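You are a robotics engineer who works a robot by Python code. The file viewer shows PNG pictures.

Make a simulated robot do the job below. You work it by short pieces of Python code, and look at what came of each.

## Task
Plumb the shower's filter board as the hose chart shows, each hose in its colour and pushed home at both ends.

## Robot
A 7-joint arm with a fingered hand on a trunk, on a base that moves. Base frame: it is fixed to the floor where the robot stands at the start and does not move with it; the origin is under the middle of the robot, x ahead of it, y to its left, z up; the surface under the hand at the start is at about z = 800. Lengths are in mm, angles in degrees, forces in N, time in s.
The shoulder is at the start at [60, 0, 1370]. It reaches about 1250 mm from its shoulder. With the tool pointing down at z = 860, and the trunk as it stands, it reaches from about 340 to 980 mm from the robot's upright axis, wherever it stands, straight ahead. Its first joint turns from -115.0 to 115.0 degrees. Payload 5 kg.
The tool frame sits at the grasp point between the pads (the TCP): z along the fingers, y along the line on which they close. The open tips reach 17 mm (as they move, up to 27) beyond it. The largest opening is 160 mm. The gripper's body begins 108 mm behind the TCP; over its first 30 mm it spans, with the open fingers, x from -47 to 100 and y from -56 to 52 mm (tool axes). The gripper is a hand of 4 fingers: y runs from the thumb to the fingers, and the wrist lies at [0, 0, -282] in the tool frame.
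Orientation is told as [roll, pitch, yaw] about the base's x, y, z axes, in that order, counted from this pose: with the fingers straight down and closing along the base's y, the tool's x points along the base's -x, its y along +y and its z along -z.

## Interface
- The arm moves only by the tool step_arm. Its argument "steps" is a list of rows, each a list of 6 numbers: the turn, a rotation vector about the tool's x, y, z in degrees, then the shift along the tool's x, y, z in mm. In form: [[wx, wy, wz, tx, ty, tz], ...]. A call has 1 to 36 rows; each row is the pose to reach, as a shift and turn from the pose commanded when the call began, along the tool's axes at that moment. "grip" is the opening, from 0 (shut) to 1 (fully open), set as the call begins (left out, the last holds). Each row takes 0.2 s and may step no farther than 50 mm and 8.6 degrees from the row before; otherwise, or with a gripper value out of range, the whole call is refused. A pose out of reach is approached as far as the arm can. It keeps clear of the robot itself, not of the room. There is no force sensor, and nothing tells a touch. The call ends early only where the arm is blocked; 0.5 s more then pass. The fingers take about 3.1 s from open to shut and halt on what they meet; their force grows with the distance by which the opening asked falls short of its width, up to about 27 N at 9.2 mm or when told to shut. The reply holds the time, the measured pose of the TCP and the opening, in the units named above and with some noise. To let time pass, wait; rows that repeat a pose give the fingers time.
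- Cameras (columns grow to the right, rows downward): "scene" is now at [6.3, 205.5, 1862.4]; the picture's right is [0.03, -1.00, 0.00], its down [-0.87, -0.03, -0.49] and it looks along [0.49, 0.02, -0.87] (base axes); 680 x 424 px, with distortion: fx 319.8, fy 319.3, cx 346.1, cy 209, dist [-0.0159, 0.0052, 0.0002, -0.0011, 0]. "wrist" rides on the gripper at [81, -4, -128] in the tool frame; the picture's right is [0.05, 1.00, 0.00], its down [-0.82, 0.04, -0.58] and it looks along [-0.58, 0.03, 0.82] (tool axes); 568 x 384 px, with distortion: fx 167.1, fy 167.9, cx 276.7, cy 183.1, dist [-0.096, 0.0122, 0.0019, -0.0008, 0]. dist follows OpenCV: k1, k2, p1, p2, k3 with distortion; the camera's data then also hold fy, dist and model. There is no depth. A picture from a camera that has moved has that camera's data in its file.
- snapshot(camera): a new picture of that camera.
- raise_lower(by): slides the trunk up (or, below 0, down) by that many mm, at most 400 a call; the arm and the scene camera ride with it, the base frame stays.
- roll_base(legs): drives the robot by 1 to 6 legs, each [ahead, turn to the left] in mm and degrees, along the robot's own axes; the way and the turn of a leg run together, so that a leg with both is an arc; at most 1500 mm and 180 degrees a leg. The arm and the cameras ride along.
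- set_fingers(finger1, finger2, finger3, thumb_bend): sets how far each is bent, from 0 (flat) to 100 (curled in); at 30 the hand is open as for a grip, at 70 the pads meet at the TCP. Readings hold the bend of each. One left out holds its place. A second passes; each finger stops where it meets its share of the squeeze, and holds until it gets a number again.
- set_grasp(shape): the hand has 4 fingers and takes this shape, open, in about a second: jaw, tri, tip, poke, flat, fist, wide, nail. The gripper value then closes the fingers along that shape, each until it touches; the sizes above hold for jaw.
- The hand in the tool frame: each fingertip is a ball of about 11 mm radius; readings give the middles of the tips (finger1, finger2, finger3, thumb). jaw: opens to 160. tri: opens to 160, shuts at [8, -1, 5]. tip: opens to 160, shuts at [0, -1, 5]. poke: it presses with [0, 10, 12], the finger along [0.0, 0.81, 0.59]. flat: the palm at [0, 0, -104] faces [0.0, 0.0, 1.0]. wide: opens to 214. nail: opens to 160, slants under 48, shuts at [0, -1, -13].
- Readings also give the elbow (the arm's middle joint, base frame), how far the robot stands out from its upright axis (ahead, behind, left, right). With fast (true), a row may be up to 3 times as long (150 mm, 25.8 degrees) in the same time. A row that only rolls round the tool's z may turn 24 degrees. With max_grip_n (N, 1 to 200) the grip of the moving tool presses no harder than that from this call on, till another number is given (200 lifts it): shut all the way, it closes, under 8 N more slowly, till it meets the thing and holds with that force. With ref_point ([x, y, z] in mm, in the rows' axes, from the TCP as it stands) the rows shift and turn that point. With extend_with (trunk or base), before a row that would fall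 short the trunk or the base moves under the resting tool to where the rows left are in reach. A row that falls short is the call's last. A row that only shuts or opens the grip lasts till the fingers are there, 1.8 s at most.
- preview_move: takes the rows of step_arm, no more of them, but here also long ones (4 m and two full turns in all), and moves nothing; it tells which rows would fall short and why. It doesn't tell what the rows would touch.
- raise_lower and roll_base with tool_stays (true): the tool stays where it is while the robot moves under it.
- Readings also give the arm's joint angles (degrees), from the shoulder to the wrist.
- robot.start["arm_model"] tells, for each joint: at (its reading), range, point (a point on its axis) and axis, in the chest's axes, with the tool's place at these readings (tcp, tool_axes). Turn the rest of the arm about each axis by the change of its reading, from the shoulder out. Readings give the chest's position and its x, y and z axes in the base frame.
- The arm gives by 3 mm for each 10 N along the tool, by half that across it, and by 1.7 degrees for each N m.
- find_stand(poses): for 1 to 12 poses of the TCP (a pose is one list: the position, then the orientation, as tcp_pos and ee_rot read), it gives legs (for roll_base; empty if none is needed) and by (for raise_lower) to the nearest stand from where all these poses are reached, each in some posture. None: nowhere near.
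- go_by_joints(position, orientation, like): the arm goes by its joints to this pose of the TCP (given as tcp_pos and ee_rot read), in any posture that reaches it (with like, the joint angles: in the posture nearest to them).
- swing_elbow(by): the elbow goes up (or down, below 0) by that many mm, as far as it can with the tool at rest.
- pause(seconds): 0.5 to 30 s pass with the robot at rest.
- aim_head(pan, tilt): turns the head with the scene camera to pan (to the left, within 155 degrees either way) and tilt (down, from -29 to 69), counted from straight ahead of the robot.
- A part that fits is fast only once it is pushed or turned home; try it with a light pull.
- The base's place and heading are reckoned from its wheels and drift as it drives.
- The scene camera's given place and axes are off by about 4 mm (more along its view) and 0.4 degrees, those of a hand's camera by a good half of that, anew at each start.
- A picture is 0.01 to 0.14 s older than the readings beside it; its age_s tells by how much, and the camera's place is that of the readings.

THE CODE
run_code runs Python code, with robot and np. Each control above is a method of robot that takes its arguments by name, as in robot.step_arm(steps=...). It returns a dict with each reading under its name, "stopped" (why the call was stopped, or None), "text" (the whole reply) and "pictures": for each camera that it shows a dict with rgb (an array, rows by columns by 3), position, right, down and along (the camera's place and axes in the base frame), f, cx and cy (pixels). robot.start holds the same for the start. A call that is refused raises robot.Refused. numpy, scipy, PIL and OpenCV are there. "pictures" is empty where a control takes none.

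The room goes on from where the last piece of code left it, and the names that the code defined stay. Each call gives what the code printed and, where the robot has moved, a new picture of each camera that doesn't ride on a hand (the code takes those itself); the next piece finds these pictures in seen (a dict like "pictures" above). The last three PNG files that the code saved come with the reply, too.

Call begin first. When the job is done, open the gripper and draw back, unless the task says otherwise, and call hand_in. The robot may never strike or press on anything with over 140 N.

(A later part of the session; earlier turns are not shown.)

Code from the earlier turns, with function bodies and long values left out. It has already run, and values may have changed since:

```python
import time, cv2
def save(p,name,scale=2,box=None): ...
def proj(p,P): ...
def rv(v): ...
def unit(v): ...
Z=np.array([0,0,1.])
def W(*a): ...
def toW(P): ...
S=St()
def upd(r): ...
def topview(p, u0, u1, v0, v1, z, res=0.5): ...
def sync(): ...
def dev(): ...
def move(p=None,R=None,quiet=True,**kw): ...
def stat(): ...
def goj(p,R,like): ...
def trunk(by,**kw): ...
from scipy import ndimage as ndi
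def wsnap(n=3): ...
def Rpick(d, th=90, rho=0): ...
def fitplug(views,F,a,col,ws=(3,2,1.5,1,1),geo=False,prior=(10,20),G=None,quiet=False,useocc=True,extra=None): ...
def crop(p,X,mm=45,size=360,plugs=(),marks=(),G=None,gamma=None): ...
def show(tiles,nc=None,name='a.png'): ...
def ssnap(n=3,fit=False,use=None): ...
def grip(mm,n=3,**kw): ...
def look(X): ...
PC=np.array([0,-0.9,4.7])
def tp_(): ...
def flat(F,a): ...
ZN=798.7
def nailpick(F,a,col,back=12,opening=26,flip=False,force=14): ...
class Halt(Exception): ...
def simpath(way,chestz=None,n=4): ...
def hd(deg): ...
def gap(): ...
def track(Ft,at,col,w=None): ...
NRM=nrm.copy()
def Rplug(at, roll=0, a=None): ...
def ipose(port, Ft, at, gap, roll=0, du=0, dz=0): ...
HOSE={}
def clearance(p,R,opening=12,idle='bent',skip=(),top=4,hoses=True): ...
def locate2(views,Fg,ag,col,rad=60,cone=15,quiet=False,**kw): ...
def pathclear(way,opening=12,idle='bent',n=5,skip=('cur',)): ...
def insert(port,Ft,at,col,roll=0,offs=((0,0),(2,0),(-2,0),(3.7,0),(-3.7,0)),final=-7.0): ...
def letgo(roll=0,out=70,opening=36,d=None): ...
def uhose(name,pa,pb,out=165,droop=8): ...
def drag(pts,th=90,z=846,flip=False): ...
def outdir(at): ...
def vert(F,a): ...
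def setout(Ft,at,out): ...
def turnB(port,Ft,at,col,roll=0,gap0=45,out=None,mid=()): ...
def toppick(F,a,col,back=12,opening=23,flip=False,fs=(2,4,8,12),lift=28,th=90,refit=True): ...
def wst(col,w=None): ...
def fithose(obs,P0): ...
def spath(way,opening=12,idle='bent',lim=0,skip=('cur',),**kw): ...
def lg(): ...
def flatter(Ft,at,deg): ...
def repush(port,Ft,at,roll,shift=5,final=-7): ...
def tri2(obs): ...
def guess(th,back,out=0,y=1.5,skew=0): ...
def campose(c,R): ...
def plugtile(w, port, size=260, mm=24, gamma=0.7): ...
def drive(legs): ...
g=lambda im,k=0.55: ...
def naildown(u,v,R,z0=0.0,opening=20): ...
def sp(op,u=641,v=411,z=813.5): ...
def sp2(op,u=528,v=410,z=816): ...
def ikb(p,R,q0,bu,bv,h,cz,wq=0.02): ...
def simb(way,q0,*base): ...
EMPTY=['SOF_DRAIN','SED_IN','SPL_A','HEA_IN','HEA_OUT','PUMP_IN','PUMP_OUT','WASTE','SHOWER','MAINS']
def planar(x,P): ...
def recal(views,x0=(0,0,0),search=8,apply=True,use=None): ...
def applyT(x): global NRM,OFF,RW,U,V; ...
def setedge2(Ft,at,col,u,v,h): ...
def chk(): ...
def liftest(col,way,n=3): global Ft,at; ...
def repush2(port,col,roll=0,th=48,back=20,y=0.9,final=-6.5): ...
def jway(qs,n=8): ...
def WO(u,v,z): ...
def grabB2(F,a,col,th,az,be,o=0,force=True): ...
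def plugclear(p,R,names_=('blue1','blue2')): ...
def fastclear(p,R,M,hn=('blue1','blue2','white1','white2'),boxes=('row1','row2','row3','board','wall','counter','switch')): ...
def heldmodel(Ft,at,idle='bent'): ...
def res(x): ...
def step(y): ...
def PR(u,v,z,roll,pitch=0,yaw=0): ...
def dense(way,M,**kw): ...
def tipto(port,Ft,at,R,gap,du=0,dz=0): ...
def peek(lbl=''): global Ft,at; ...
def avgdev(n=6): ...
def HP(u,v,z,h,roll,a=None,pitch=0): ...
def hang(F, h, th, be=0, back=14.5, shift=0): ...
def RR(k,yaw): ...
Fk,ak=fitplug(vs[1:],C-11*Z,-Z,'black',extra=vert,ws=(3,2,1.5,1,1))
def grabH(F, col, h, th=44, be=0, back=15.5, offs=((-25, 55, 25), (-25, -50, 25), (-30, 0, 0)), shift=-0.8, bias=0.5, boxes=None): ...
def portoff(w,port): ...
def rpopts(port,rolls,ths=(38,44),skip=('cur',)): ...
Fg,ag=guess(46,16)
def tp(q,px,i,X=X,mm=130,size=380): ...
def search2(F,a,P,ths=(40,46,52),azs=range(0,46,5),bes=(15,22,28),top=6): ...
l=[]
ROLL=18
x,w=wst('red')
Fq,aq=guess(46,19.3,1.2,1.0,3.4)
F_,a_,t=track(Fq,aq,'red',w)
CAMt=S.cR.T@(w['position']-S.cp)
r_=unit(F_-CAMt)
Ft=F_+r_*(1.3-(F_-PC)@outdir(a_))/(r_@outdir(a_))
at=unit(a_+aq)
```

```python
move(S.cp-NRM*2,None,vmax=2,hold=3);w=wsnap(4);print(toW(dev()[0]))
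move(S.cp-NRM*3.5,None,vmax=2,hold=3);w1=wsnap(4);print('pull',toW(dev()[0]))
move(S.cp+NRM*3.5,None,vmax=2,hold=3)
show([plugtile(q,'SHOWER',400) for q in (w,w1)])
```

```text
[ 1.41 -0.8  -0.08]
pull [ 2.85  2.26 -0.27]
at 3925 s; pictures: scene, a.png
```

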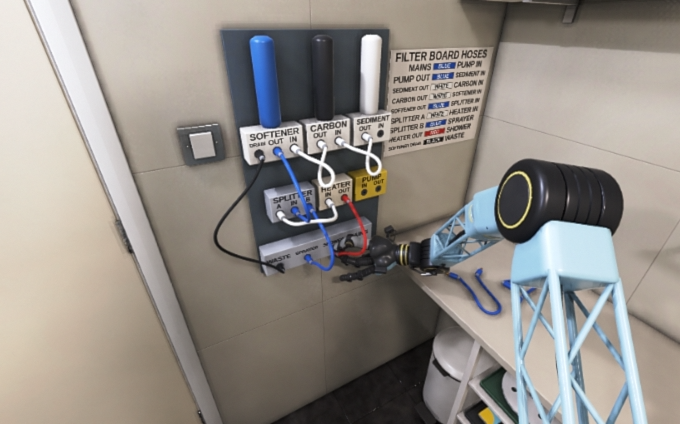

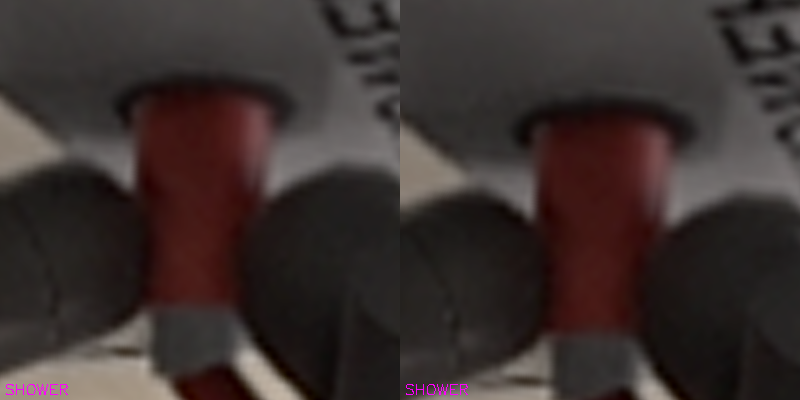

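```python
T=repush2('SHOWER','red',roll=20,th=44,y=0.5)
letgo(20,out=80,opening=34,d=unit(W(0.9,-0.3,0.3)));stat()
w2=wsnap(4);EMPTY[:]=[n for n in EMPTY if n!='SHOWER']
show(T+[plugtile(w2,n,300) for n in ('SHOWER','SPRAYER')]);save(w2,'b.png',2)
```

```text
('f2/row3', 7) [('th/row3', 7), ('f2/row3', 7), ('f1/row3', 31)]
open [11.8, 11.7, 11.8, 11.1, 11.1]
waist 13.7 lag [1.8, 4.4, 5.6, 6.5] pull -3.5 11.1
t 3948.8 cmdW [241.11 711.97 904.64] dev [ 1.64 -0.27 -0.44] [ 0.06  0.02 -0.03] q [ 4. 42.  8. 98. 86. 68. 27.] elbW [ 251.  225. 1289.] chest 947.3 open 34.0
at 3949 s; pictures: scene, a.png, b.png
```

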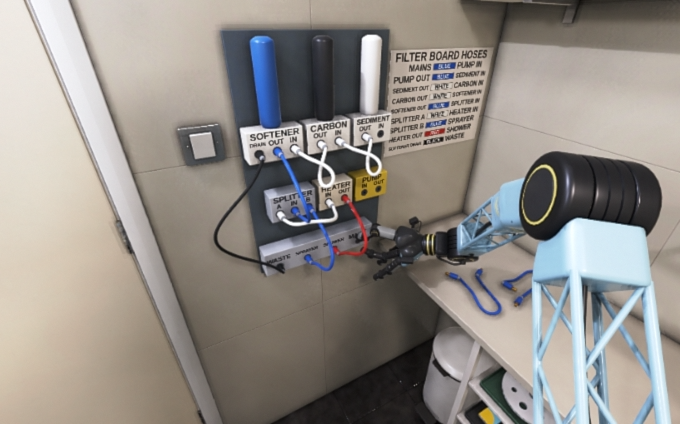

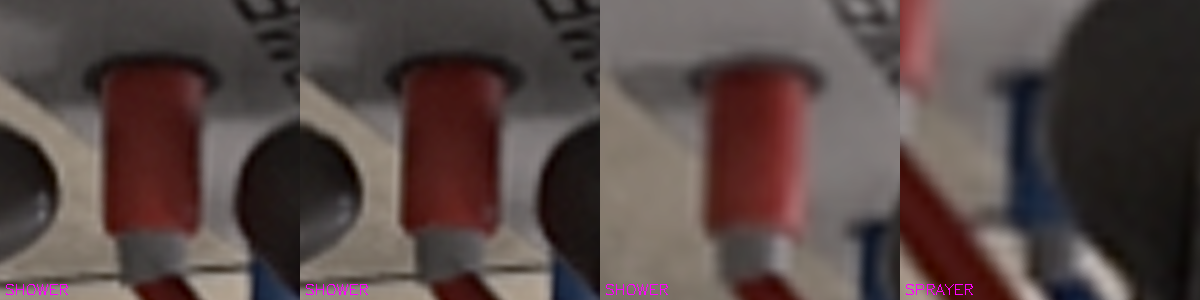

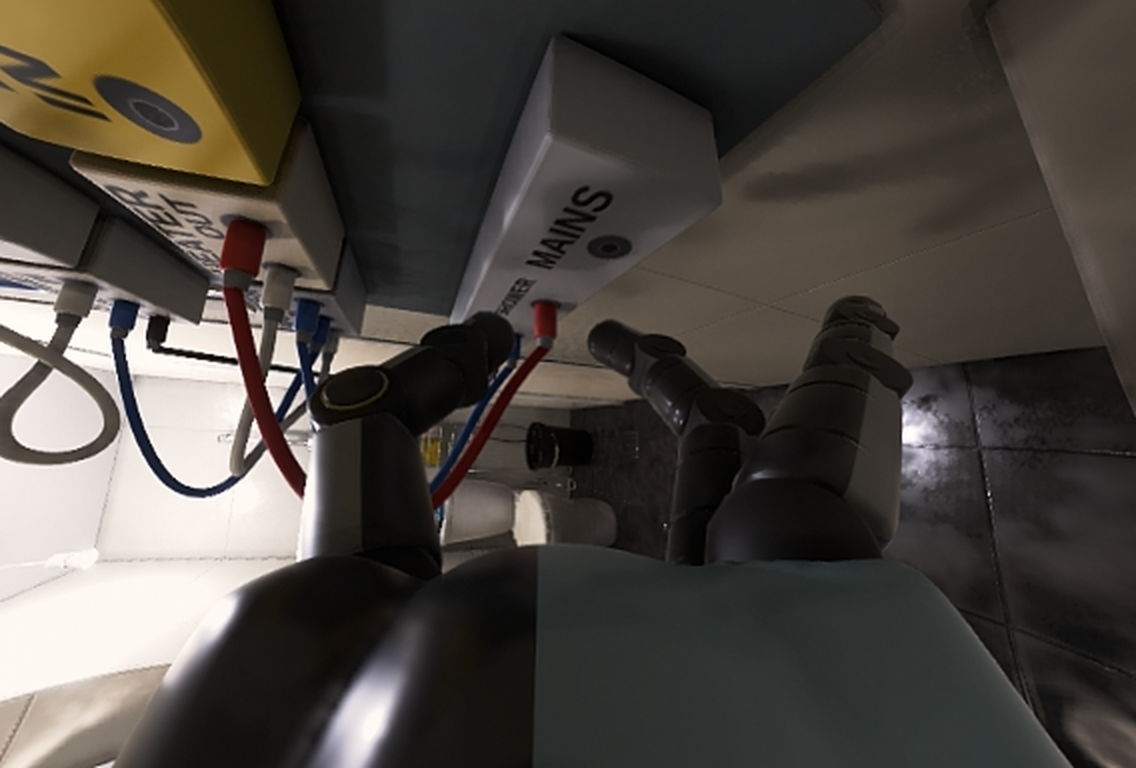

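```python
HOSE.pop('cur',None);uhose('red','HEA_OUT','SHOWER',out=160,droop=0)
way=[(WO(320,660,980),Rplug(ag,40)),(WO(450,560,1000),Rpick(hd(120),70)),(W(500,500,930),Rpick(hd(120)))];print(pathclear(way,36,'flat'))
grip(80,1,max_grip_n=200)
spath(way,60,'flat',vmax=25,wmax=7,hold=4,lim=10);stat()
w=wsnap(3);s=ssnap(2);show([topview(w,350,800,300,750,804,0.7),topview(s,350,800,300,750,804,0.7)])
```

```text
('f1/counter', 27)
t 3955.4 cmdW [500. 500. 930.] dev [-1.28  0.33 -0.3 ] [ 0.14 -0.04 -0.09] q [ -8.  32. -17.  82.  10.  67.  12.] elbW [ 172.  203. 1347.] chest 947.4 open 78.9
at 3955 s; pictures: scene, a.png
```

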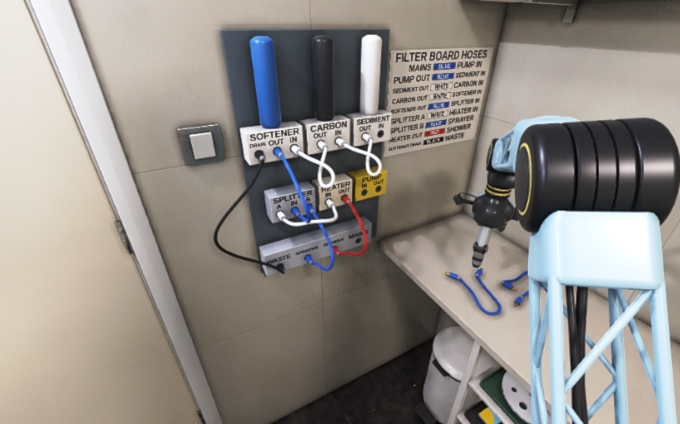

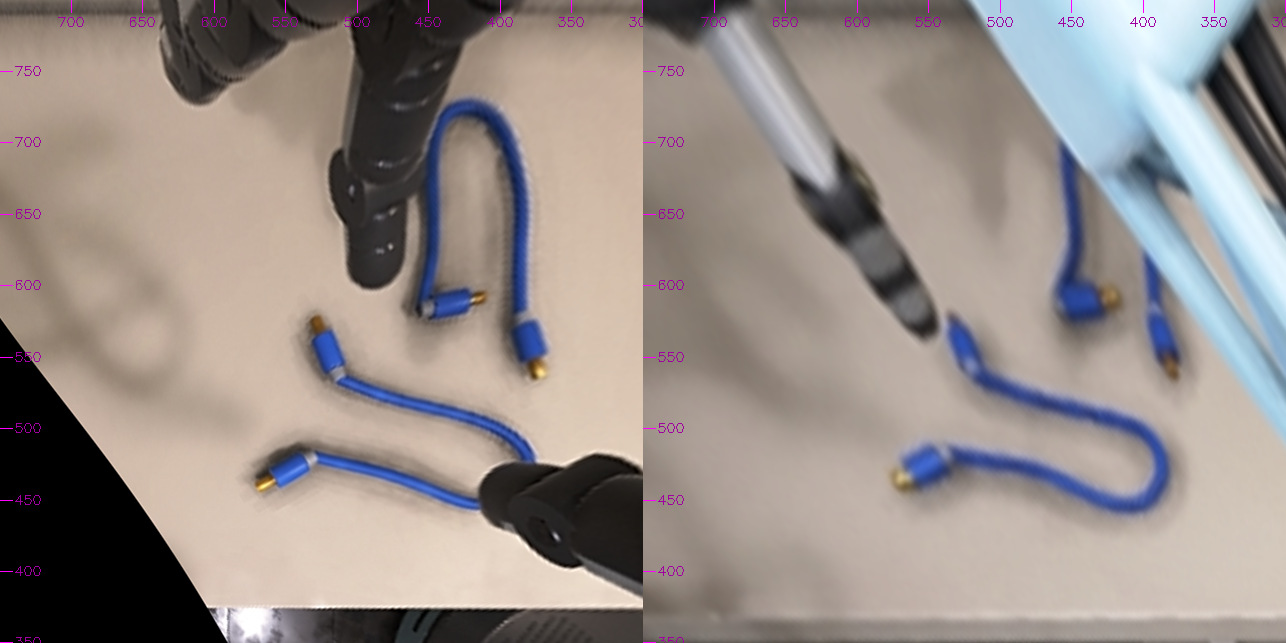

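```python
F,a=fitplug([w],W(465,558,808),hd(120),'blue',extra=flat,ws=(5,3,2,1,1))
Ft,at,t=toppick(F,a,'blue');stat()
drag([(440,595,135),(395,620,155),(344,628,168)]);stat()
w=wsnap(2);Ft,at,t=track(Ft,at,'blue',w);s=ssnap(2);show([topview(w,280,620,440,780,804,0.6),topview(s,280,620,440,780,804,0.6)],name='b.png')
```

```text
plug F [465.29 557.96 806.7 ] a [-0.499, 0.866, -0.001] [(69, 0.22)] sd [0.1  0.13 0.35 0.56 1.4 ]
plug F [465.25 557.68 806.8 ] a [-0.493, 0.87, 0.006] [(65, 0.22)] sd [0.08 0.17 0.29 0.43 1.07]
dev [-0.3  -0.49  0.6 ]
open [12.2, 12.2, 12.1]
t 3972.2 F [12.5  0.1 11. ] th 93.4 skew 1.4 tip [277.2 142. ] rear [273.7 181.8] gap 12.1
t 3972.2 cmdW [471.94 547.68 846.  ] dev [-1.2  -0.93  0.  ] [ 0.05 -0.09  0.1 ] q [-11.  38. -16.  83.  11.  60.  16.] elbW [ 177.  243. 1316.] chest 947.4 open 11.5
Traceback (most recent call last):
  File "code338", line 3, in <module>
    drag([(440,595,135),(395,620,155),(344,628,168)]);stat()
    ~~~~^^^^^^^^^^^^^^^^^^^^^^^^^^^^^^^^^^^^^^^^^^^^^
  File "code88", line 26, in drag
    if S.open<6: raise Halt('lost while dragging at %s'%((u,v,h),))
                 ^^^^^^^^^^^^^^^^^^^^^^^^^^^^^^^^^^^^^^^^^^^^^^^^^^
Halt: lost while dragging at (440, 595, 135)
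at 3974 s; pictures: scene
```

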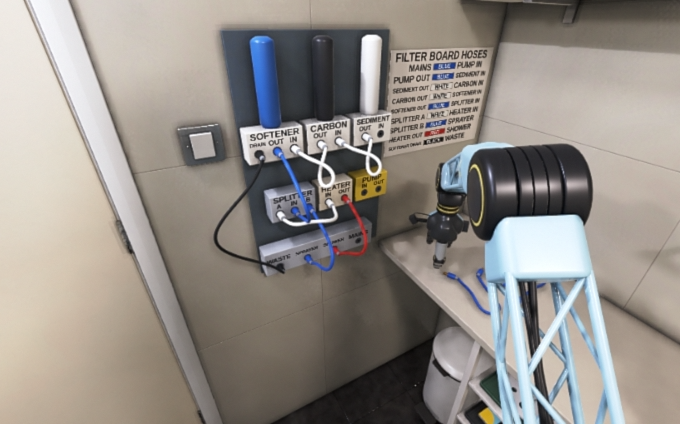

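```python
grip(80,2,max_grip_n=200);spath([(W(470,540,910),Rpick(hd(120)))],60,'flat',vmax=20,hold=8)
w=wsnap(3);show([topview(w,350,800,300,750,804,0.7)])
F,a=fitplug([w],W(465,558,808),hd(120),'blue',extra=flat,ws=(8,5,3,2,1,1))
```

```text
plug F [459.17 561.43 806.75] a [-0.482, 0.874, 0.053] [(65, 0.14)] sd [0.09 0.14 0.31 0.57 1.64]
at 3979 s; pictures: scene, a.png
```

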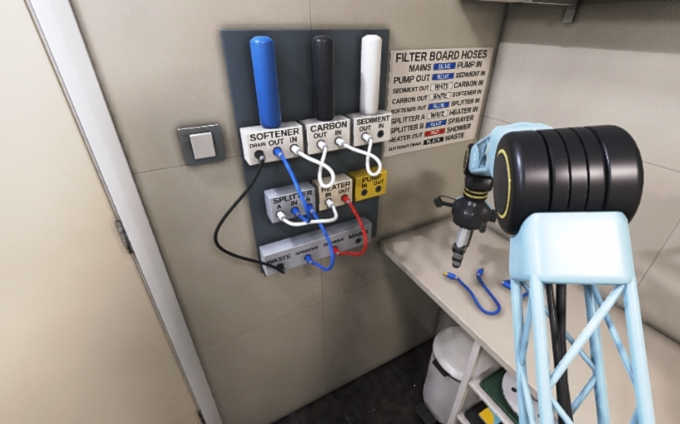

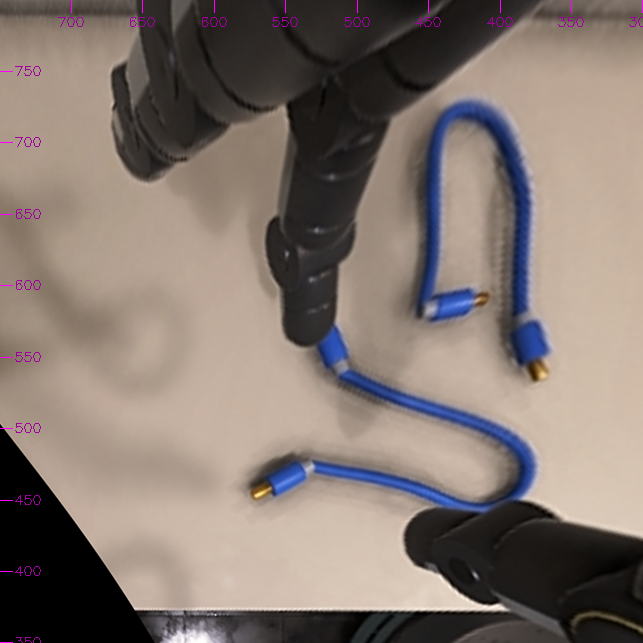

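```python
Ft,at,t=nailpick(F,a,'blue',force=20);stat();T=[t]
def held(): return gap()>8
for u,v,h in [(440,595,135),(395,620,155),(344,628,168)]:
    move(W(u,v,822),Rpick(hd(h)),vmax=10,wmax=2.5,hold=0);lg()
    if not held(): raise Halt('lost')
w=wsnap(2);Ft,at,t=track(Ft,at,'blue',w);s=ssnap(2);show(T+[t]);show([topview(w,280,620,440,780,804,0.6),topview(s,280,620,440,780,804,0.6)],name='b.png');print(tp_())
```

```text
plug F [459.87 560.23 806.75] a [-0.47, 0.883, 0.02] [(65, 0.17)] sd [0.07 0.18 0.31 0.41 1.25]
dev [0.48 0.25 1.2 ]
[31.2, 98.1, 3.7] [-0.1, 14.0, -12.9] [-30.3, 93.9, 4.1] [0.0, -18.2, -15.2] open 9.9 bend [24.0, 73.0, 27.0, 57.0]
t 3993.0 F [ 13.4  -1.3 -10.3] th 92.8 skew -0.0 tip [275.1 151. ] rear [272.8 194.3] gap 11.3
t 3993.0 cmdW [466.39 550.1  822.  ] dev [ 0.12 -0.2  -1.6 ] [-0.   -0.   -0.01] q [-12.  39. -16.  84.  12.  58.  17.] elbW [ 178.  250. 1307.] chest 947.3 open 9.9
9.9 11.3 ; 9.4 12.1 ; 9.4 12.1 ; t 3999.5 F [13.3 -1.4 -9.5] th 93.4 skew -0.1 tip [274.9 150.7] rear [272.8 193.6] gap 12.1
[29.7, 94.9, 4.8] [0.0, 14.8, -12.3] [-30.3, 93.9, 4.1] [0.0, -18.2, -15.2] open 9.4 bend [26.0, 73.0, 27.0, 58.0]
at 4000 s; pictures: scene, a.png, b.png
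```

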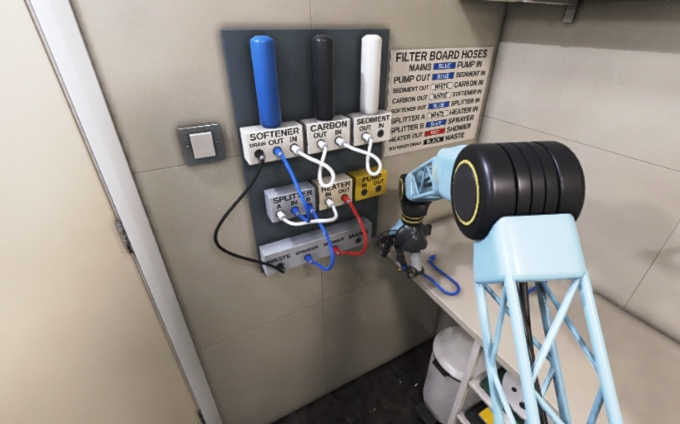

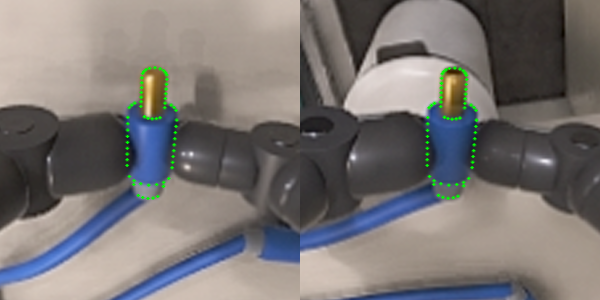

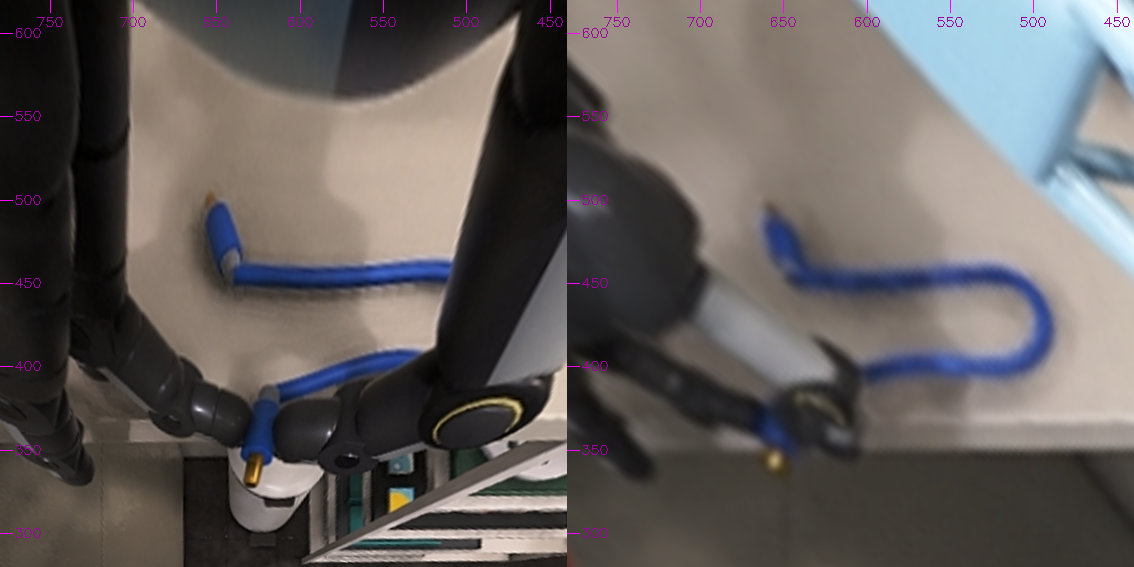

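```python
Rr=Rpick(hd(160),90,14);print(toW(Rr[:,1]).round(2))
move(W(346,628,815),Rr,vmax=4,wmax=3);move(W(346,628,797),Rr,vmax=3);print(toW(dev()[0]))
T=[crop(wsnap(2),S.cp,70,350,gamma=0.8)]
grip(20,4,max_grip_n=200);grip(34,5);T.append(crop(wsnap(2),S.cp,70,350,gamma=0.8))
move(S.cp+Z*50,None,vmax=6,hold=5);w=wsnap(2);T.append(crop(w,W(346,628,800),70,350,gamma=0.8))
s=ssnap(2);show(T+[crop(s,W(380,600,800),130,350)])
```

```text
[0.33 0.91 0.24]
[-0.45  0.99  0.  ]
at 4012 s; pictures: scene, a.png
```

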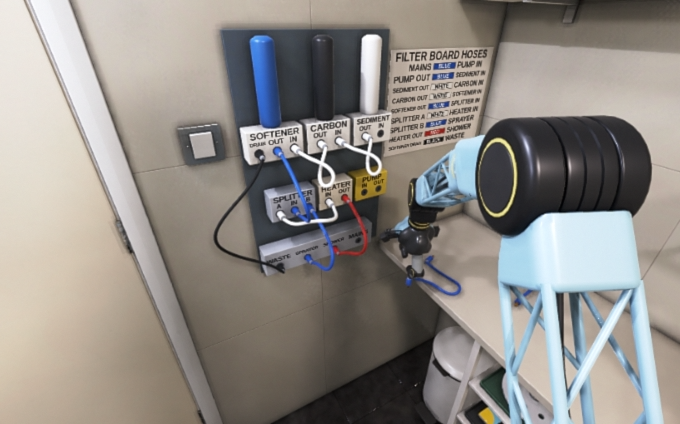

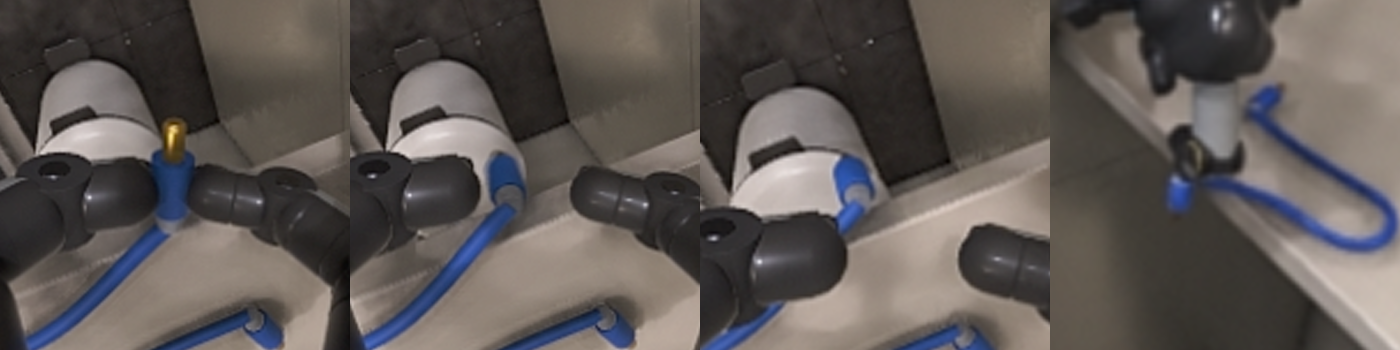

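```python
Rn=Rpick(hd(5))
spath([(S.cp+Z*30,None),(W(425,500,890),Rpick(hd(80))),(W(415,500,880),Rn)],40,'flat',vmax=25,wmax=7,hold=4);stat()
w1=wsnap(3);spath([(W(425,490,855),Rn)],40,'flat',vmax=15,hold=4);w2=wsnap(3)
show([topview(w,340,540,440,680,804,0.4) for w in (w1,w2)])
```

```text
t 4018.3 cmdW [415. 500. 880.] dev [ 0.32  0.51 -1.5 ] [ 0.19  0.12 -0.09] q [-28.  32. -35.  94.  21.  60. 122.] elbW [  92.  230. 1353.] chest 947.8 open 31.4
at 4020 s; pictures: scene, a.png
```

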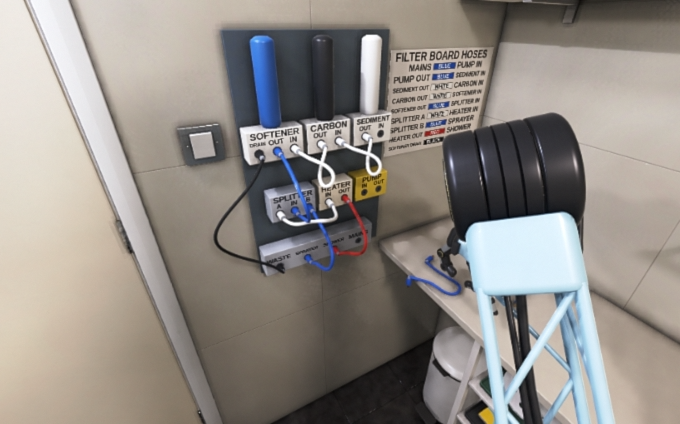

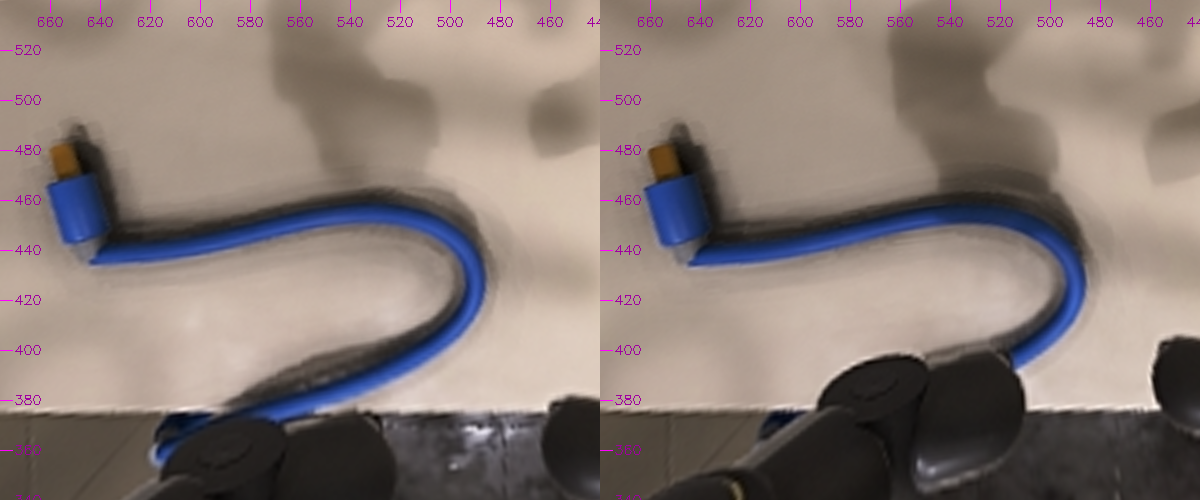

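```python
Rn=Rpick(hd(8));c=toW(W(429,490,0)+Rn[:,1]*1.0)
naildown(c[0],c[1],Rn,ZN,opening=20)
grip(0,8,max_grip_n=5);grip(0,4,max_grip_n=14);move(S.cp+Z*(818-S.cp[2]),None,vmax=6);print(tp_())
way=[(W(445,420,818),Rpick(hd(18))),(W(470,300,818),Rpick(hd(34))),(W(475,245,818),Rpick(hd(38))),(W(463,250,818),Rpick(hd(38)))]
simpath(way[-1:]);T=[]
for p,R in way:
    move(p,R,vmax=10,wmax=3,hold=0)
upd(robot.pause(seconds=1));look(W(420,320,800));s=ssnap(3);w=wsnap(3);stat();print(tp_())
show([topview(q,280,600,150,470,804,0.55) for q in (s,w)])
```

```text
8 0.6 ; 3 -0.9 ; 0.5 0.5 ; -1.2 1.9 ; 
[29.7, 95.6, 3.8] [-0.1, 9.3, -11.4] [-29.3, 93.9, 4.1] [-0.5, -14.1, -13.5] open 1.7 bend [27.0, 74.0, 27.0, 86.0]
[463. 250. 818.] [-10.  21. -33. 119.  16.  44.  71.] 0.0 elb [ 135.  123. 1401.] wr [ 463.  250. 1100.]
t 4046.2 cmdW [463. 250. 818.] dev [ 0.61 -0.2  -0.8 ] [-0.12  0.16 -0.29] q [ -8.  21. -30. 119.  15.  44.  72.] elbW [ 138.  121. 1400.] chest 947.8 open 1.9
[29.7, 95.6, 3.8] [-0.1, 9.3, -11.4] [-29.3, 93.9, 4.1] [-0.5, -14.1, -13.5] open 1.9 bend [27.0, 74.0, 27.0, 86.0]
at 4046 s; pictures: scene, a.png
```

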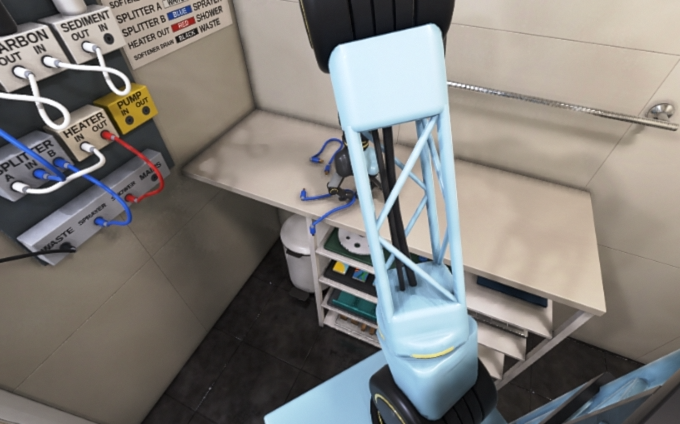

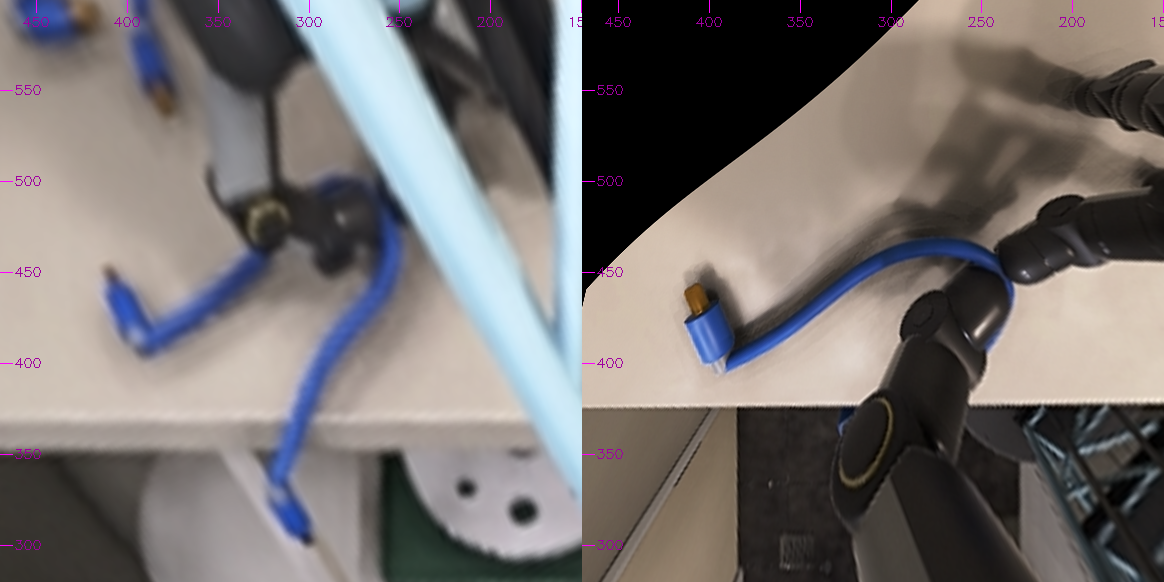

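```python
Rr=Rpick(hd(38),90,12);move(W(470,250,812),Rr,vmax=3,wmax=3,hold=0);move(W(470,250,801),Rr,vmax=3);print(toW(dev()[0]))
for mm in (8,14,24): grip(mm,4,max_grip_n=200)
move(S.cp+Z*40,None,vmax=5,hold=3);s=ssnap(2);T=[topview(s,280,600,150,470,804,0.7)]
move(S.cp+Z*80,None,vmax=20);upd(robot.set_grasp(shape='tip'));grip(40,1,max_grip_n=200)
spath([(W(400,300,980),Rpick(hd(120)))],40,'flat',vmax=25,wmax=7);stat()
trunk(-165,tool_stays=True);sync();stat()
Fk=W(336,318,767);p,R=hang(Fk,0,44)
way=[(W(350,340,930),Rpick(hd(170),70)),(p+W(-8,0,50),R)];simpath(way)
show(T)
```

```text
[0.96 0.66 0.1 ]
t 4066.1 cmdW [400. 300. 980.] dev [-0.13 -0.51 -1.3 ] [ 0.03 -0.45  0.11] q [-15.   7. -26. 112.   3.  62.   9.] elbW [  70.   26. 1437.] chest 947.8 open 40.8
t 4069.1 cmdW [399.69 299.96 978.9 ] dev [0. 0. 0.] [0. 0. 0.] q [-15.   2. -26.  96.   1.  82.  12.] elbW [  54.   -6. 1283.] chest 786.4 open 40.3
[350. 340. 930.] [-11.   9. -25.  97.  19.  89. -45.] 0.0 elb [  83.   45. 1273.] wr [ 445.  323. 1195.]
[325. 319. 835.] [-42.  -5. -20. 133. -58.  54.  20.] 0.0 elb [  28.  -58. 1287.] wr [ 129.  319. 1038.]
at 4069 s; pictures: scene, a.png
```

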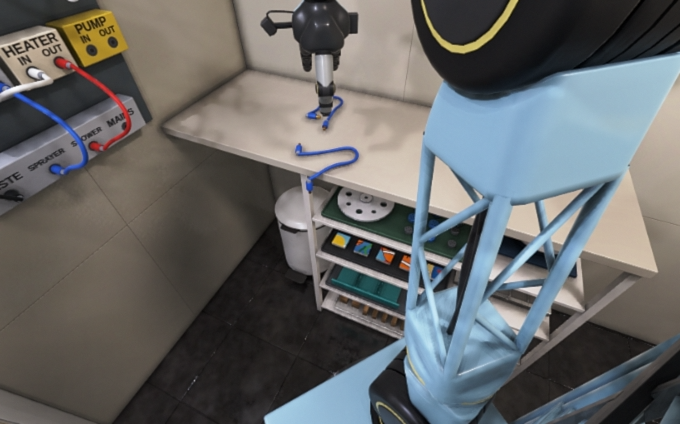

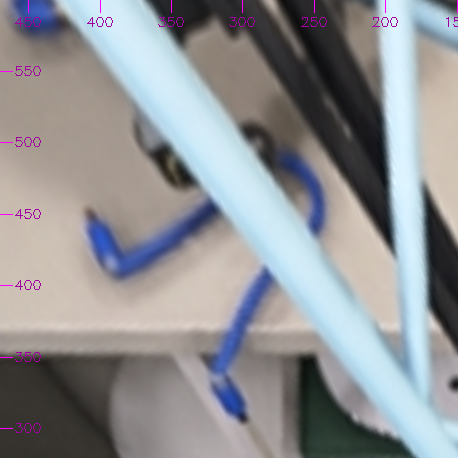

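```python
cp,cR=S.cp.copy(),S.cR.copy();goj(cp,cR,[12,2,1,96,1,82,12]);stat()
spath(way,40,'flat',vmax=15,wmax=5,hold=4);stat()
w=wsnap(3);s=ssnap(2)
Fk,ak=locate2([w,s],Fk,-Z,'blue',rad=30,cone=5,extra=vert)
show([crop(q,Fk+10*Z,50,300,[(Fk,ak)],gamma=0.7) for q in (w,s)])
```

```text
t 4071.4 cmdW [399.69 299.96 978.9 ] dev [ 0.07 -0.19 -0.5 ] [ 0.05 -0.09  0.  ] q [ 5.  2. -4. 96. -0. 82. 12.] elbW [  58.  -13. 1279.] chest 782.6 open 40.3
t 4077.5 cmdW [324.74 318.9  834.88] dev [ 0.21 -0.72 -0.18] [0.22 0.1  0.02] q [  2.  -6.  22. 133. -54.  51.  17.] elbW [  -7.  -49. 1284.] chest 782.3 open 40.7
Traceback (most recent call last):
  File "code345", line 4, in <module>
    Fk,ak=locate2([w,s],Fk,-Z,'blue',rad=30,cone=5,extra=vert)
          ~~~~~~~^^^^^^^^^^^^^^^^^^^^^^^^^^^^^^^^^^^^^^^^^^^^^
  File "code78", line 15, in locate2
    if best[1] is None: raise Halt('no stem')
                        ^^^^^^^^^^^^^^^^^^^^^
Halt: no stem
at 4078 s; pictures: scene
```

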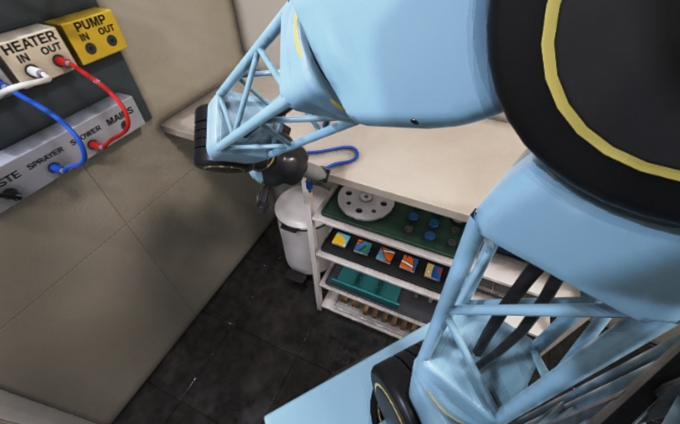

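```python
p,R=hang(Fk,0,44);vs=[w]
for dd in (W(-12,70,40),W(-15,-45,45),W(-25,0,8)):
    spath([(p+dd,R)],40,'flat',vmax=12,hold=5,lim=8);vs.append(wsnap(4))
def bluec(q,X,rad=22):
    u0=proj(q,X);k=rad*q['f']/((X-q['position'])@q['along']);im=q['rgb'].astype(float)
    m=(im[...,2]-im[...,0]>25)&(im[...,2]>1.4*im[...,0]);yy,xx=np.mgrid[:m.shape[0],:m.shape[1]]
    m&=np.hypot(xx-u0[0],yy-u0[1])<k;m=ndi.binary_opening(m,np.ones((7,7)));return np.array([xx[m].mean(),yy[m].mean()])
C=tri2([(q,bluec(q,Fk+11*Z,32)) for q in vs]);print(toW(C))
Fk1,ak=fitplug(vs,C-11*Z,-Z,'blue',extra=vert,ws=(4,3,2,1.5,1,1))
show([crop(q,Fk1-12*ak,40,350,[(Fk1,ak)],gamma=0.6) for q in vs]);stat()
```

```text
[339.15 320.87 777.51]
plug F [342.19 321.47 766.35] a [-0.001, -0.003, -1.0] [(52, 0.29), (52, 0.26), (58, 0.19), (62, 0.3)] sd [0.23 0.1  0.18 0.32 0.49]
t 4086.8 cmdW [307.74 318.9  792.88] dev [-0.32 -1.67  0.02] [0.22 0.1  0.02] q [ -5.  -3.  18. 136. -59.  50.  26.] elbW [  11.  -32. 1285.] chest 783.1 open 40.7
at 4087 s; pictures: scene, a.png
```

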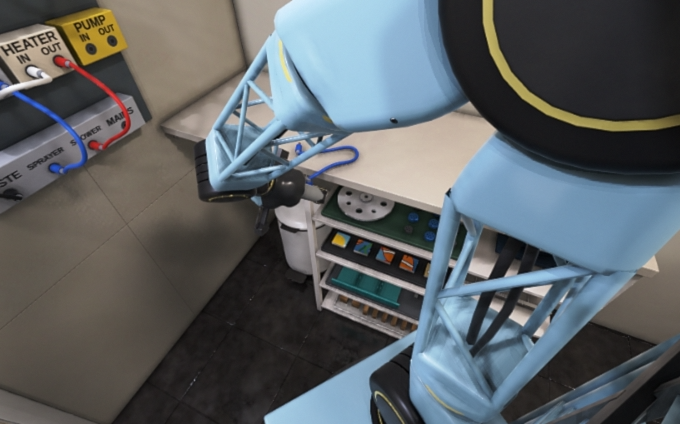

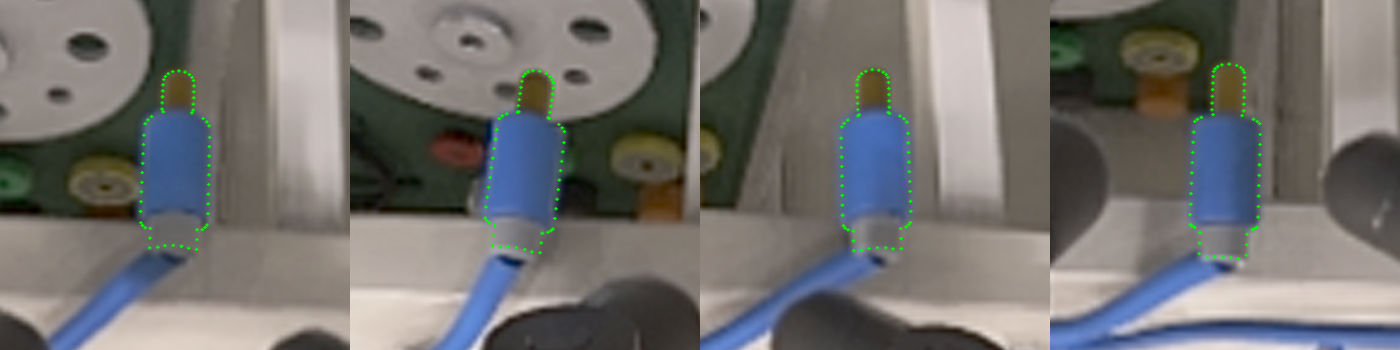

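```python
def closeH(F,col,h,th=44,back=16,bias=0.5):
    p,R=hang(F+hd(h)*bias,h,th,0,back,-0.8);print(clearance(p,R,30,'both',top=3,hoses=False))
    grip(30,2,max_grip_n=200);spath([(p-hd(h)*22,R)],30,'flat',vmax=8,hold=1);move(p,R,vmax=4,hold=5)
    w=wsnap(4);Fx,ax=fitplug([w],F,-Z,col,prior=(1.5,5),quiet=True);print('moved',toW(Fx-F),'dev',toW(dev()[0]))
    T=[crop(w,F+14*Z,40,280,[(F,-Z)],[S.cp+S.cR@PC],gamma=0.6)];show(T)
    if np.linalg.norm(Fx-F)>4.5: raise Halt('moved')
    for mm in (24,20,17): grip(mm,3)
    grip(0,8,max_grip_n=2);x,w=wst(col);l=[x];T.append(crop(w,S.cp+S.cR@PC,25,280,gamma=0.6));show(T)
    if gap()<9: raise Halt('missed')
    for f in (4,8,13,20,27): grip(0,4,max_grip_n=f);x,w=wst(col);l.append(x);chk()
    T.append(crop(w,S.cp+S.cR@PC,25,280,gamma=0.6));show(T);print('waist',l,S.open,round(gap(),1))
    Fq,aq=guess(th,back,0,0.8);Ft,at,t=track(Fq,aq,col,w);print('back',(Ft-PC)@at,'out',(Ft-PC)@outdir(at));return Ft,at
Ft,at=closeH(Fk1,'blue',9);stat()
```

```text
[('f3/counter', 9), ('th/counter', 10), ('f2/counter', 19)]
moved [-0.17  0.47 -0.38] dev [ 2.26 -0.47  0.47]
waist [14.3, 14.2, 14.0, 14.0, 13.4, 13.3] 8.8 11.1
t 4102.0 F [12.1  0.5 14.7] th 42.5 skew -2.3 tip [276.4 141. ] rear [276.6 186.5] gap 11.1
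back 15.506892953013107 out -2.16922022449161
t 4102.0 cmdW [339.45 321.14 785.73] dev [ 2.26 -0.47  0.47] [ 0.   -0.   -0.09] q [ -3.  -4.  14. 138. -66.  40.  21.] elbW [  11.  -38. 1282.] chest 783.1 open 8.8
at 4102 s; pictures: scene, a.png
```

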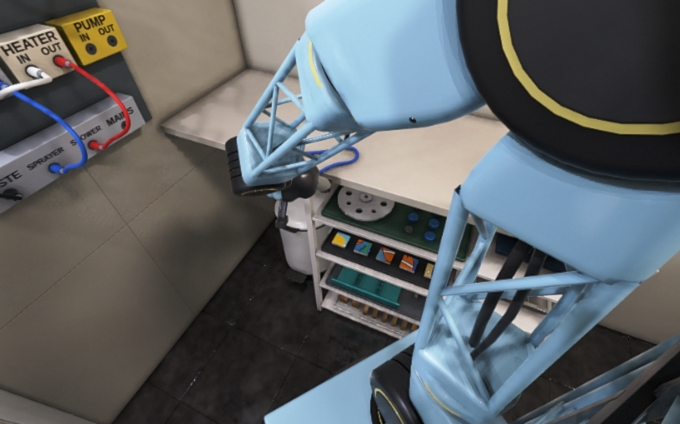

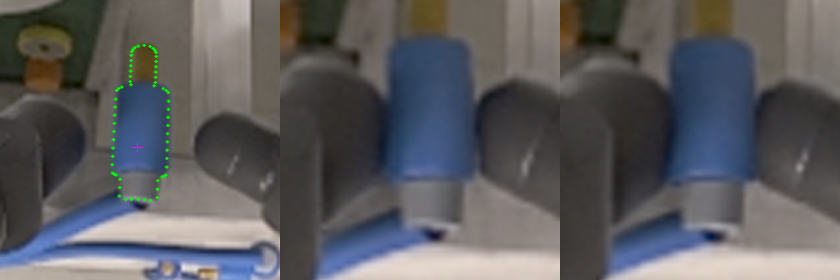

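```python
def regrip(col,d):
    grip(0,3,max_grip_n=8);grip(25,6,max_grip_n=200);move(S.cp+d,None,vmax=2,hold=8)
    for mm in (21,17): grip(mm,3)
    grip(0,8,max_grip_n=2);x,w=wst(col);l=[x];T=[crop(w,S.cp+S.cR@PC,25,280,gamma=0.6)];show(T)
    if gap()<9: raise Halt('missed')
    for f in (4,8,13,20,27): grip(0,4,max_grip_n=f);x,w=wst(col);l.append(x);chk()
    T.append(crop(w,S.cp+S.cR@PC,25,280,gamma=0.6));show(T);print('waist',l,S.open,round(gap(),1));return w
w=regrip('blue',-hd(9)*1.4)
Fq,aq=guess(44,16,0,0.8);Ft,at,t=track(Fq,aq,'blue',w);print('back',(Ft-PC)@at,'out',(Ft-PC)@outdir(at))
```

```text
waist [13.9, 14.0, 13.0, 12.7, 12.4, 12.9] 11.8 11.3
t 4116.9 F [10.  -1.3 17.1] th 45.2 skew -6.4 tip [273.4 141.9] rear [276.8 187. ] gap 11.3
back 15.713590027759059 out 1.7498404986157552
at 4117 s; pictures: scene, a.png
```

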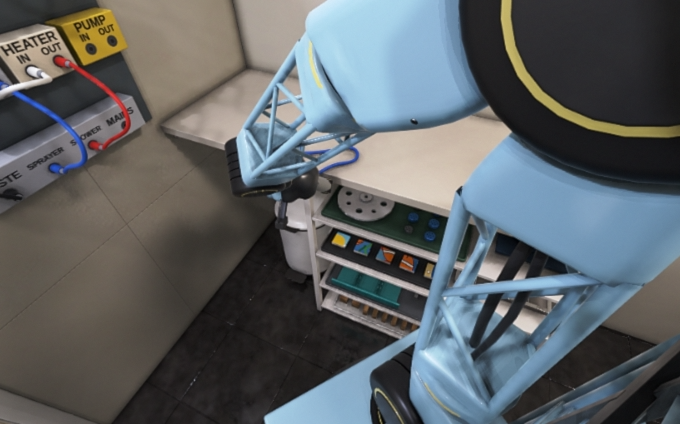

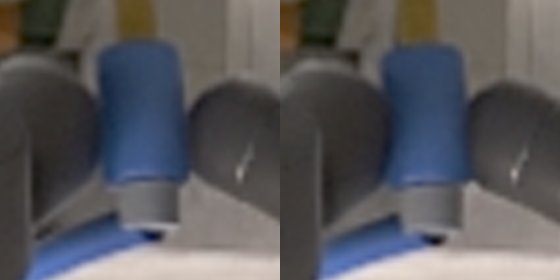

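```python
Ft,at=guess(45,15.8,0,0.3,-5.5);Ft[1]=-1.3
Ra_=S.cR.copy();ax=hd(99)
def pit(k): return rv(ax*k)@Ra_
print(toW(pit(44)[:,2]).round(2))
A0_=guess(45,15.8)[1]
way=[(S.cp+W(-2,0,35),pit(8)),(W(355,322,875),pit(46)),HP(410,330,935,165,80,A0_,-20),HP(460,380,1000,135,50,A0_,-5),HP(460,470,1075,105,18,A0_)]
simpath(way);print(dense(way,heldmodel(Ft,at),hn=('red',),boxes=('counter','bar','backwall')))
T=[];T2=[];look(W(420,380,920))
try:
    for i,(p,R) in enumerate(way):
        if i==3: trunk(165,tool_stays=True)
        spath([(p,R)],vmax=9,wmax=3.5,hold=1);chk()
        w=wsnap(2);F_,a_,t=track(Ft,at,'blue',w);print('   ',S.q.round(),toW(dev()[0]))
        T.append(crop(w,S.cp+S.cR@PC,60,300,gamma=0.65));T2.append(crop(ssnap(1),W(420,380,920),220,300))
finally: show(T+T2,len(T))
```

```text
[-0.  0. -1.]
[336. 321. 821.] [  0.  -7.  13. 133. -44.  41.  -3.] 0.0 elb [  -6.  -61. 1284.] wr [ 173.  295. 1049.]
[355. 322. 875.] [ 15.   3.  11. 108.   1.  71. -52.] 0.0 elb [  63.   -6. 1279.] wr [ 365.  323. 1157.]
[410. 330. 935.] [ 23.  18.  10.  85.  13.  98. -31.] 0.0 elb [ 176.   46. 1246.] wr [ 535.  332. 1188.]
[ 460.  380. 1000.] [ 43.  39.  43.  62.  22. 115.  29.] 0.1 elb [ 343.   24. 1152.] wr [ 681.  339. 1169.]
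[ 460.  470. 1075.] [ 45.  40.  42.  65.  50. 102.  68.] 0.0 elb [ 352.   16. 1146.] wr [ 695.  326. 1137.]
[[246.  11.]
 [230.  22.]
 [232.  62.]
 [282.  50.]
 [286.  28.]]
t 4119.6 F [10.1 -1.3 16.7] th 44.8 skew -6.4 tip [273.4 141.9] rear [276.8 187.1] gap 11.3
    [ -3.  -7.  10. 133. -45.  41.  -3.] [ 1.59  0.08 -0.93]
t 4122.6 F [10.1 -1.2 16.5] th 43.4 skew -6.0 tip [273.6 142.1] rear [276.7 187.1] gap 11.3
    [  1.   3.  -4. 108.   2.  71. -53.] [ 0.58 -0.54 -1.  ]
t 4125.9 F [ 9.4 -1.2 17.3] th 37.6 skew -5.6 tip [273.6 143.1] rear [276.6 186.4] gap 11.3
    [  8.  18.  -9.  85.  17. 100. -36.] [1.2  0.32 0.4 ]
t 4132.4 F [ 8.7 -1.6 19.7] th 46.9 skew -11.0 tip [272. 142.] rear [279.  186.2] gap 11.3
    [ 14.  38. -13.  77.  38. 111.  -2.] [ 0.79 -0.86 -1.4 ]
t 4137.6 F [10.1 -1.  16.8] th 45.0 skew -6.0 tip [273.8 141.8] rear [276.9 187. ] gap 11.3
    [ 27.  40.   6.  77.  61. 107.  44.] [ 1.68 -0.93 -1.3 ]
at 4139 s; pictures: scene, a.png
```

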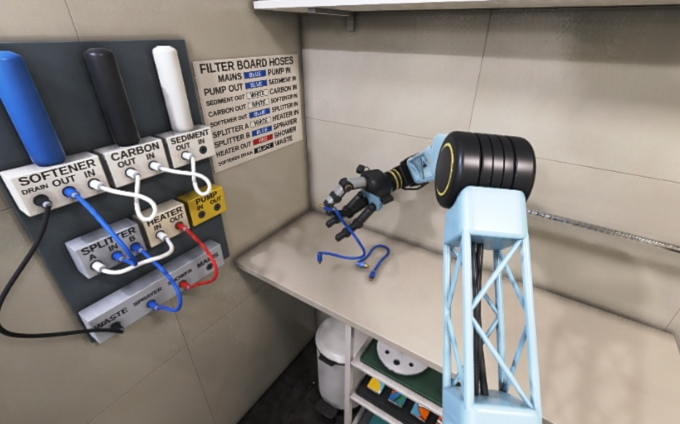

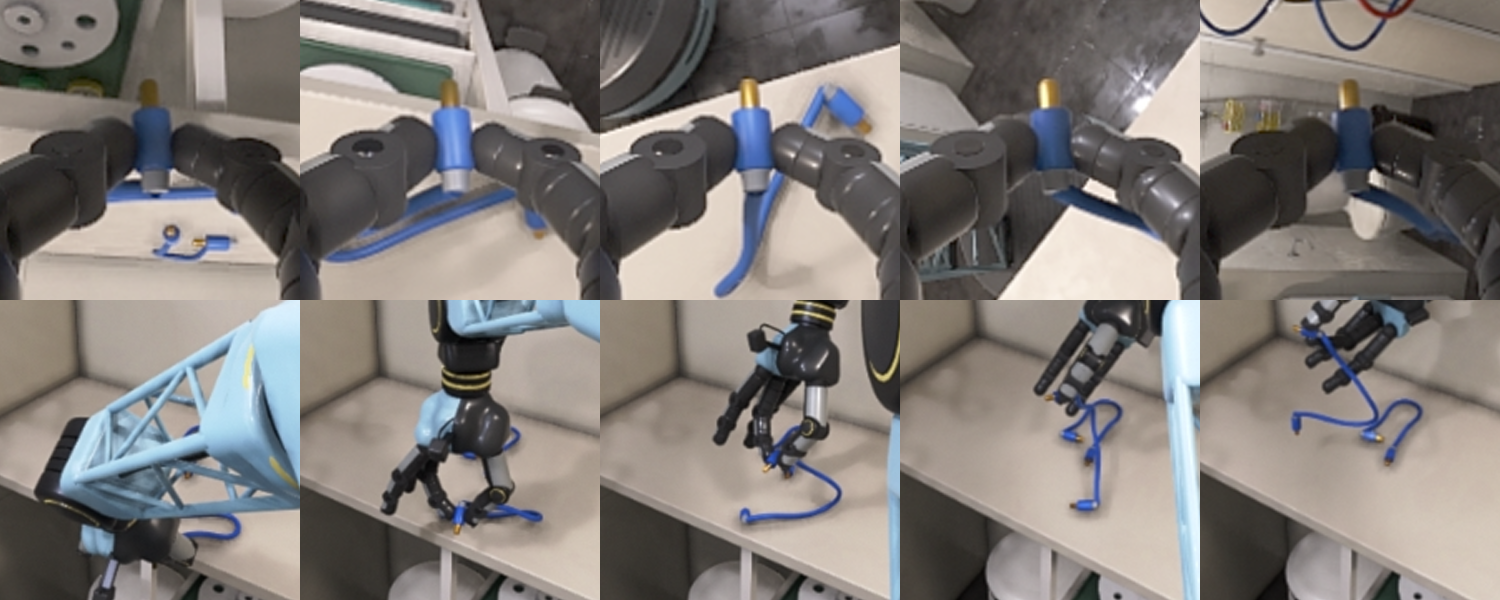

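```python
cp,cR=S.cp.copy(),S.cR.copy()
spath([HP(420,520,1075,92,10,A0_)],vmax=8,wmax=3,hold=15);chk();stat()
s=ssnap(3);w=wsnap(3);X=S.cp-Z*100
show([crop(s,X,170,576),cv2.resize((255*(w['rgb']/255.)**0.7).astype(np.uint8),(852,576))])
```

```text
t 4146.7 cmdW [ 420.  520. 1075.] dev [ 1.01  0.24 -0.7 ] [ 0.03  0.11 -0.02] q [25. 34.  8. 91. 73. 95. 47.] elbW [ 296.   93. 1336.] chest 947.5 open 11.8
at 4147 s; pictures: scene, a.png
```

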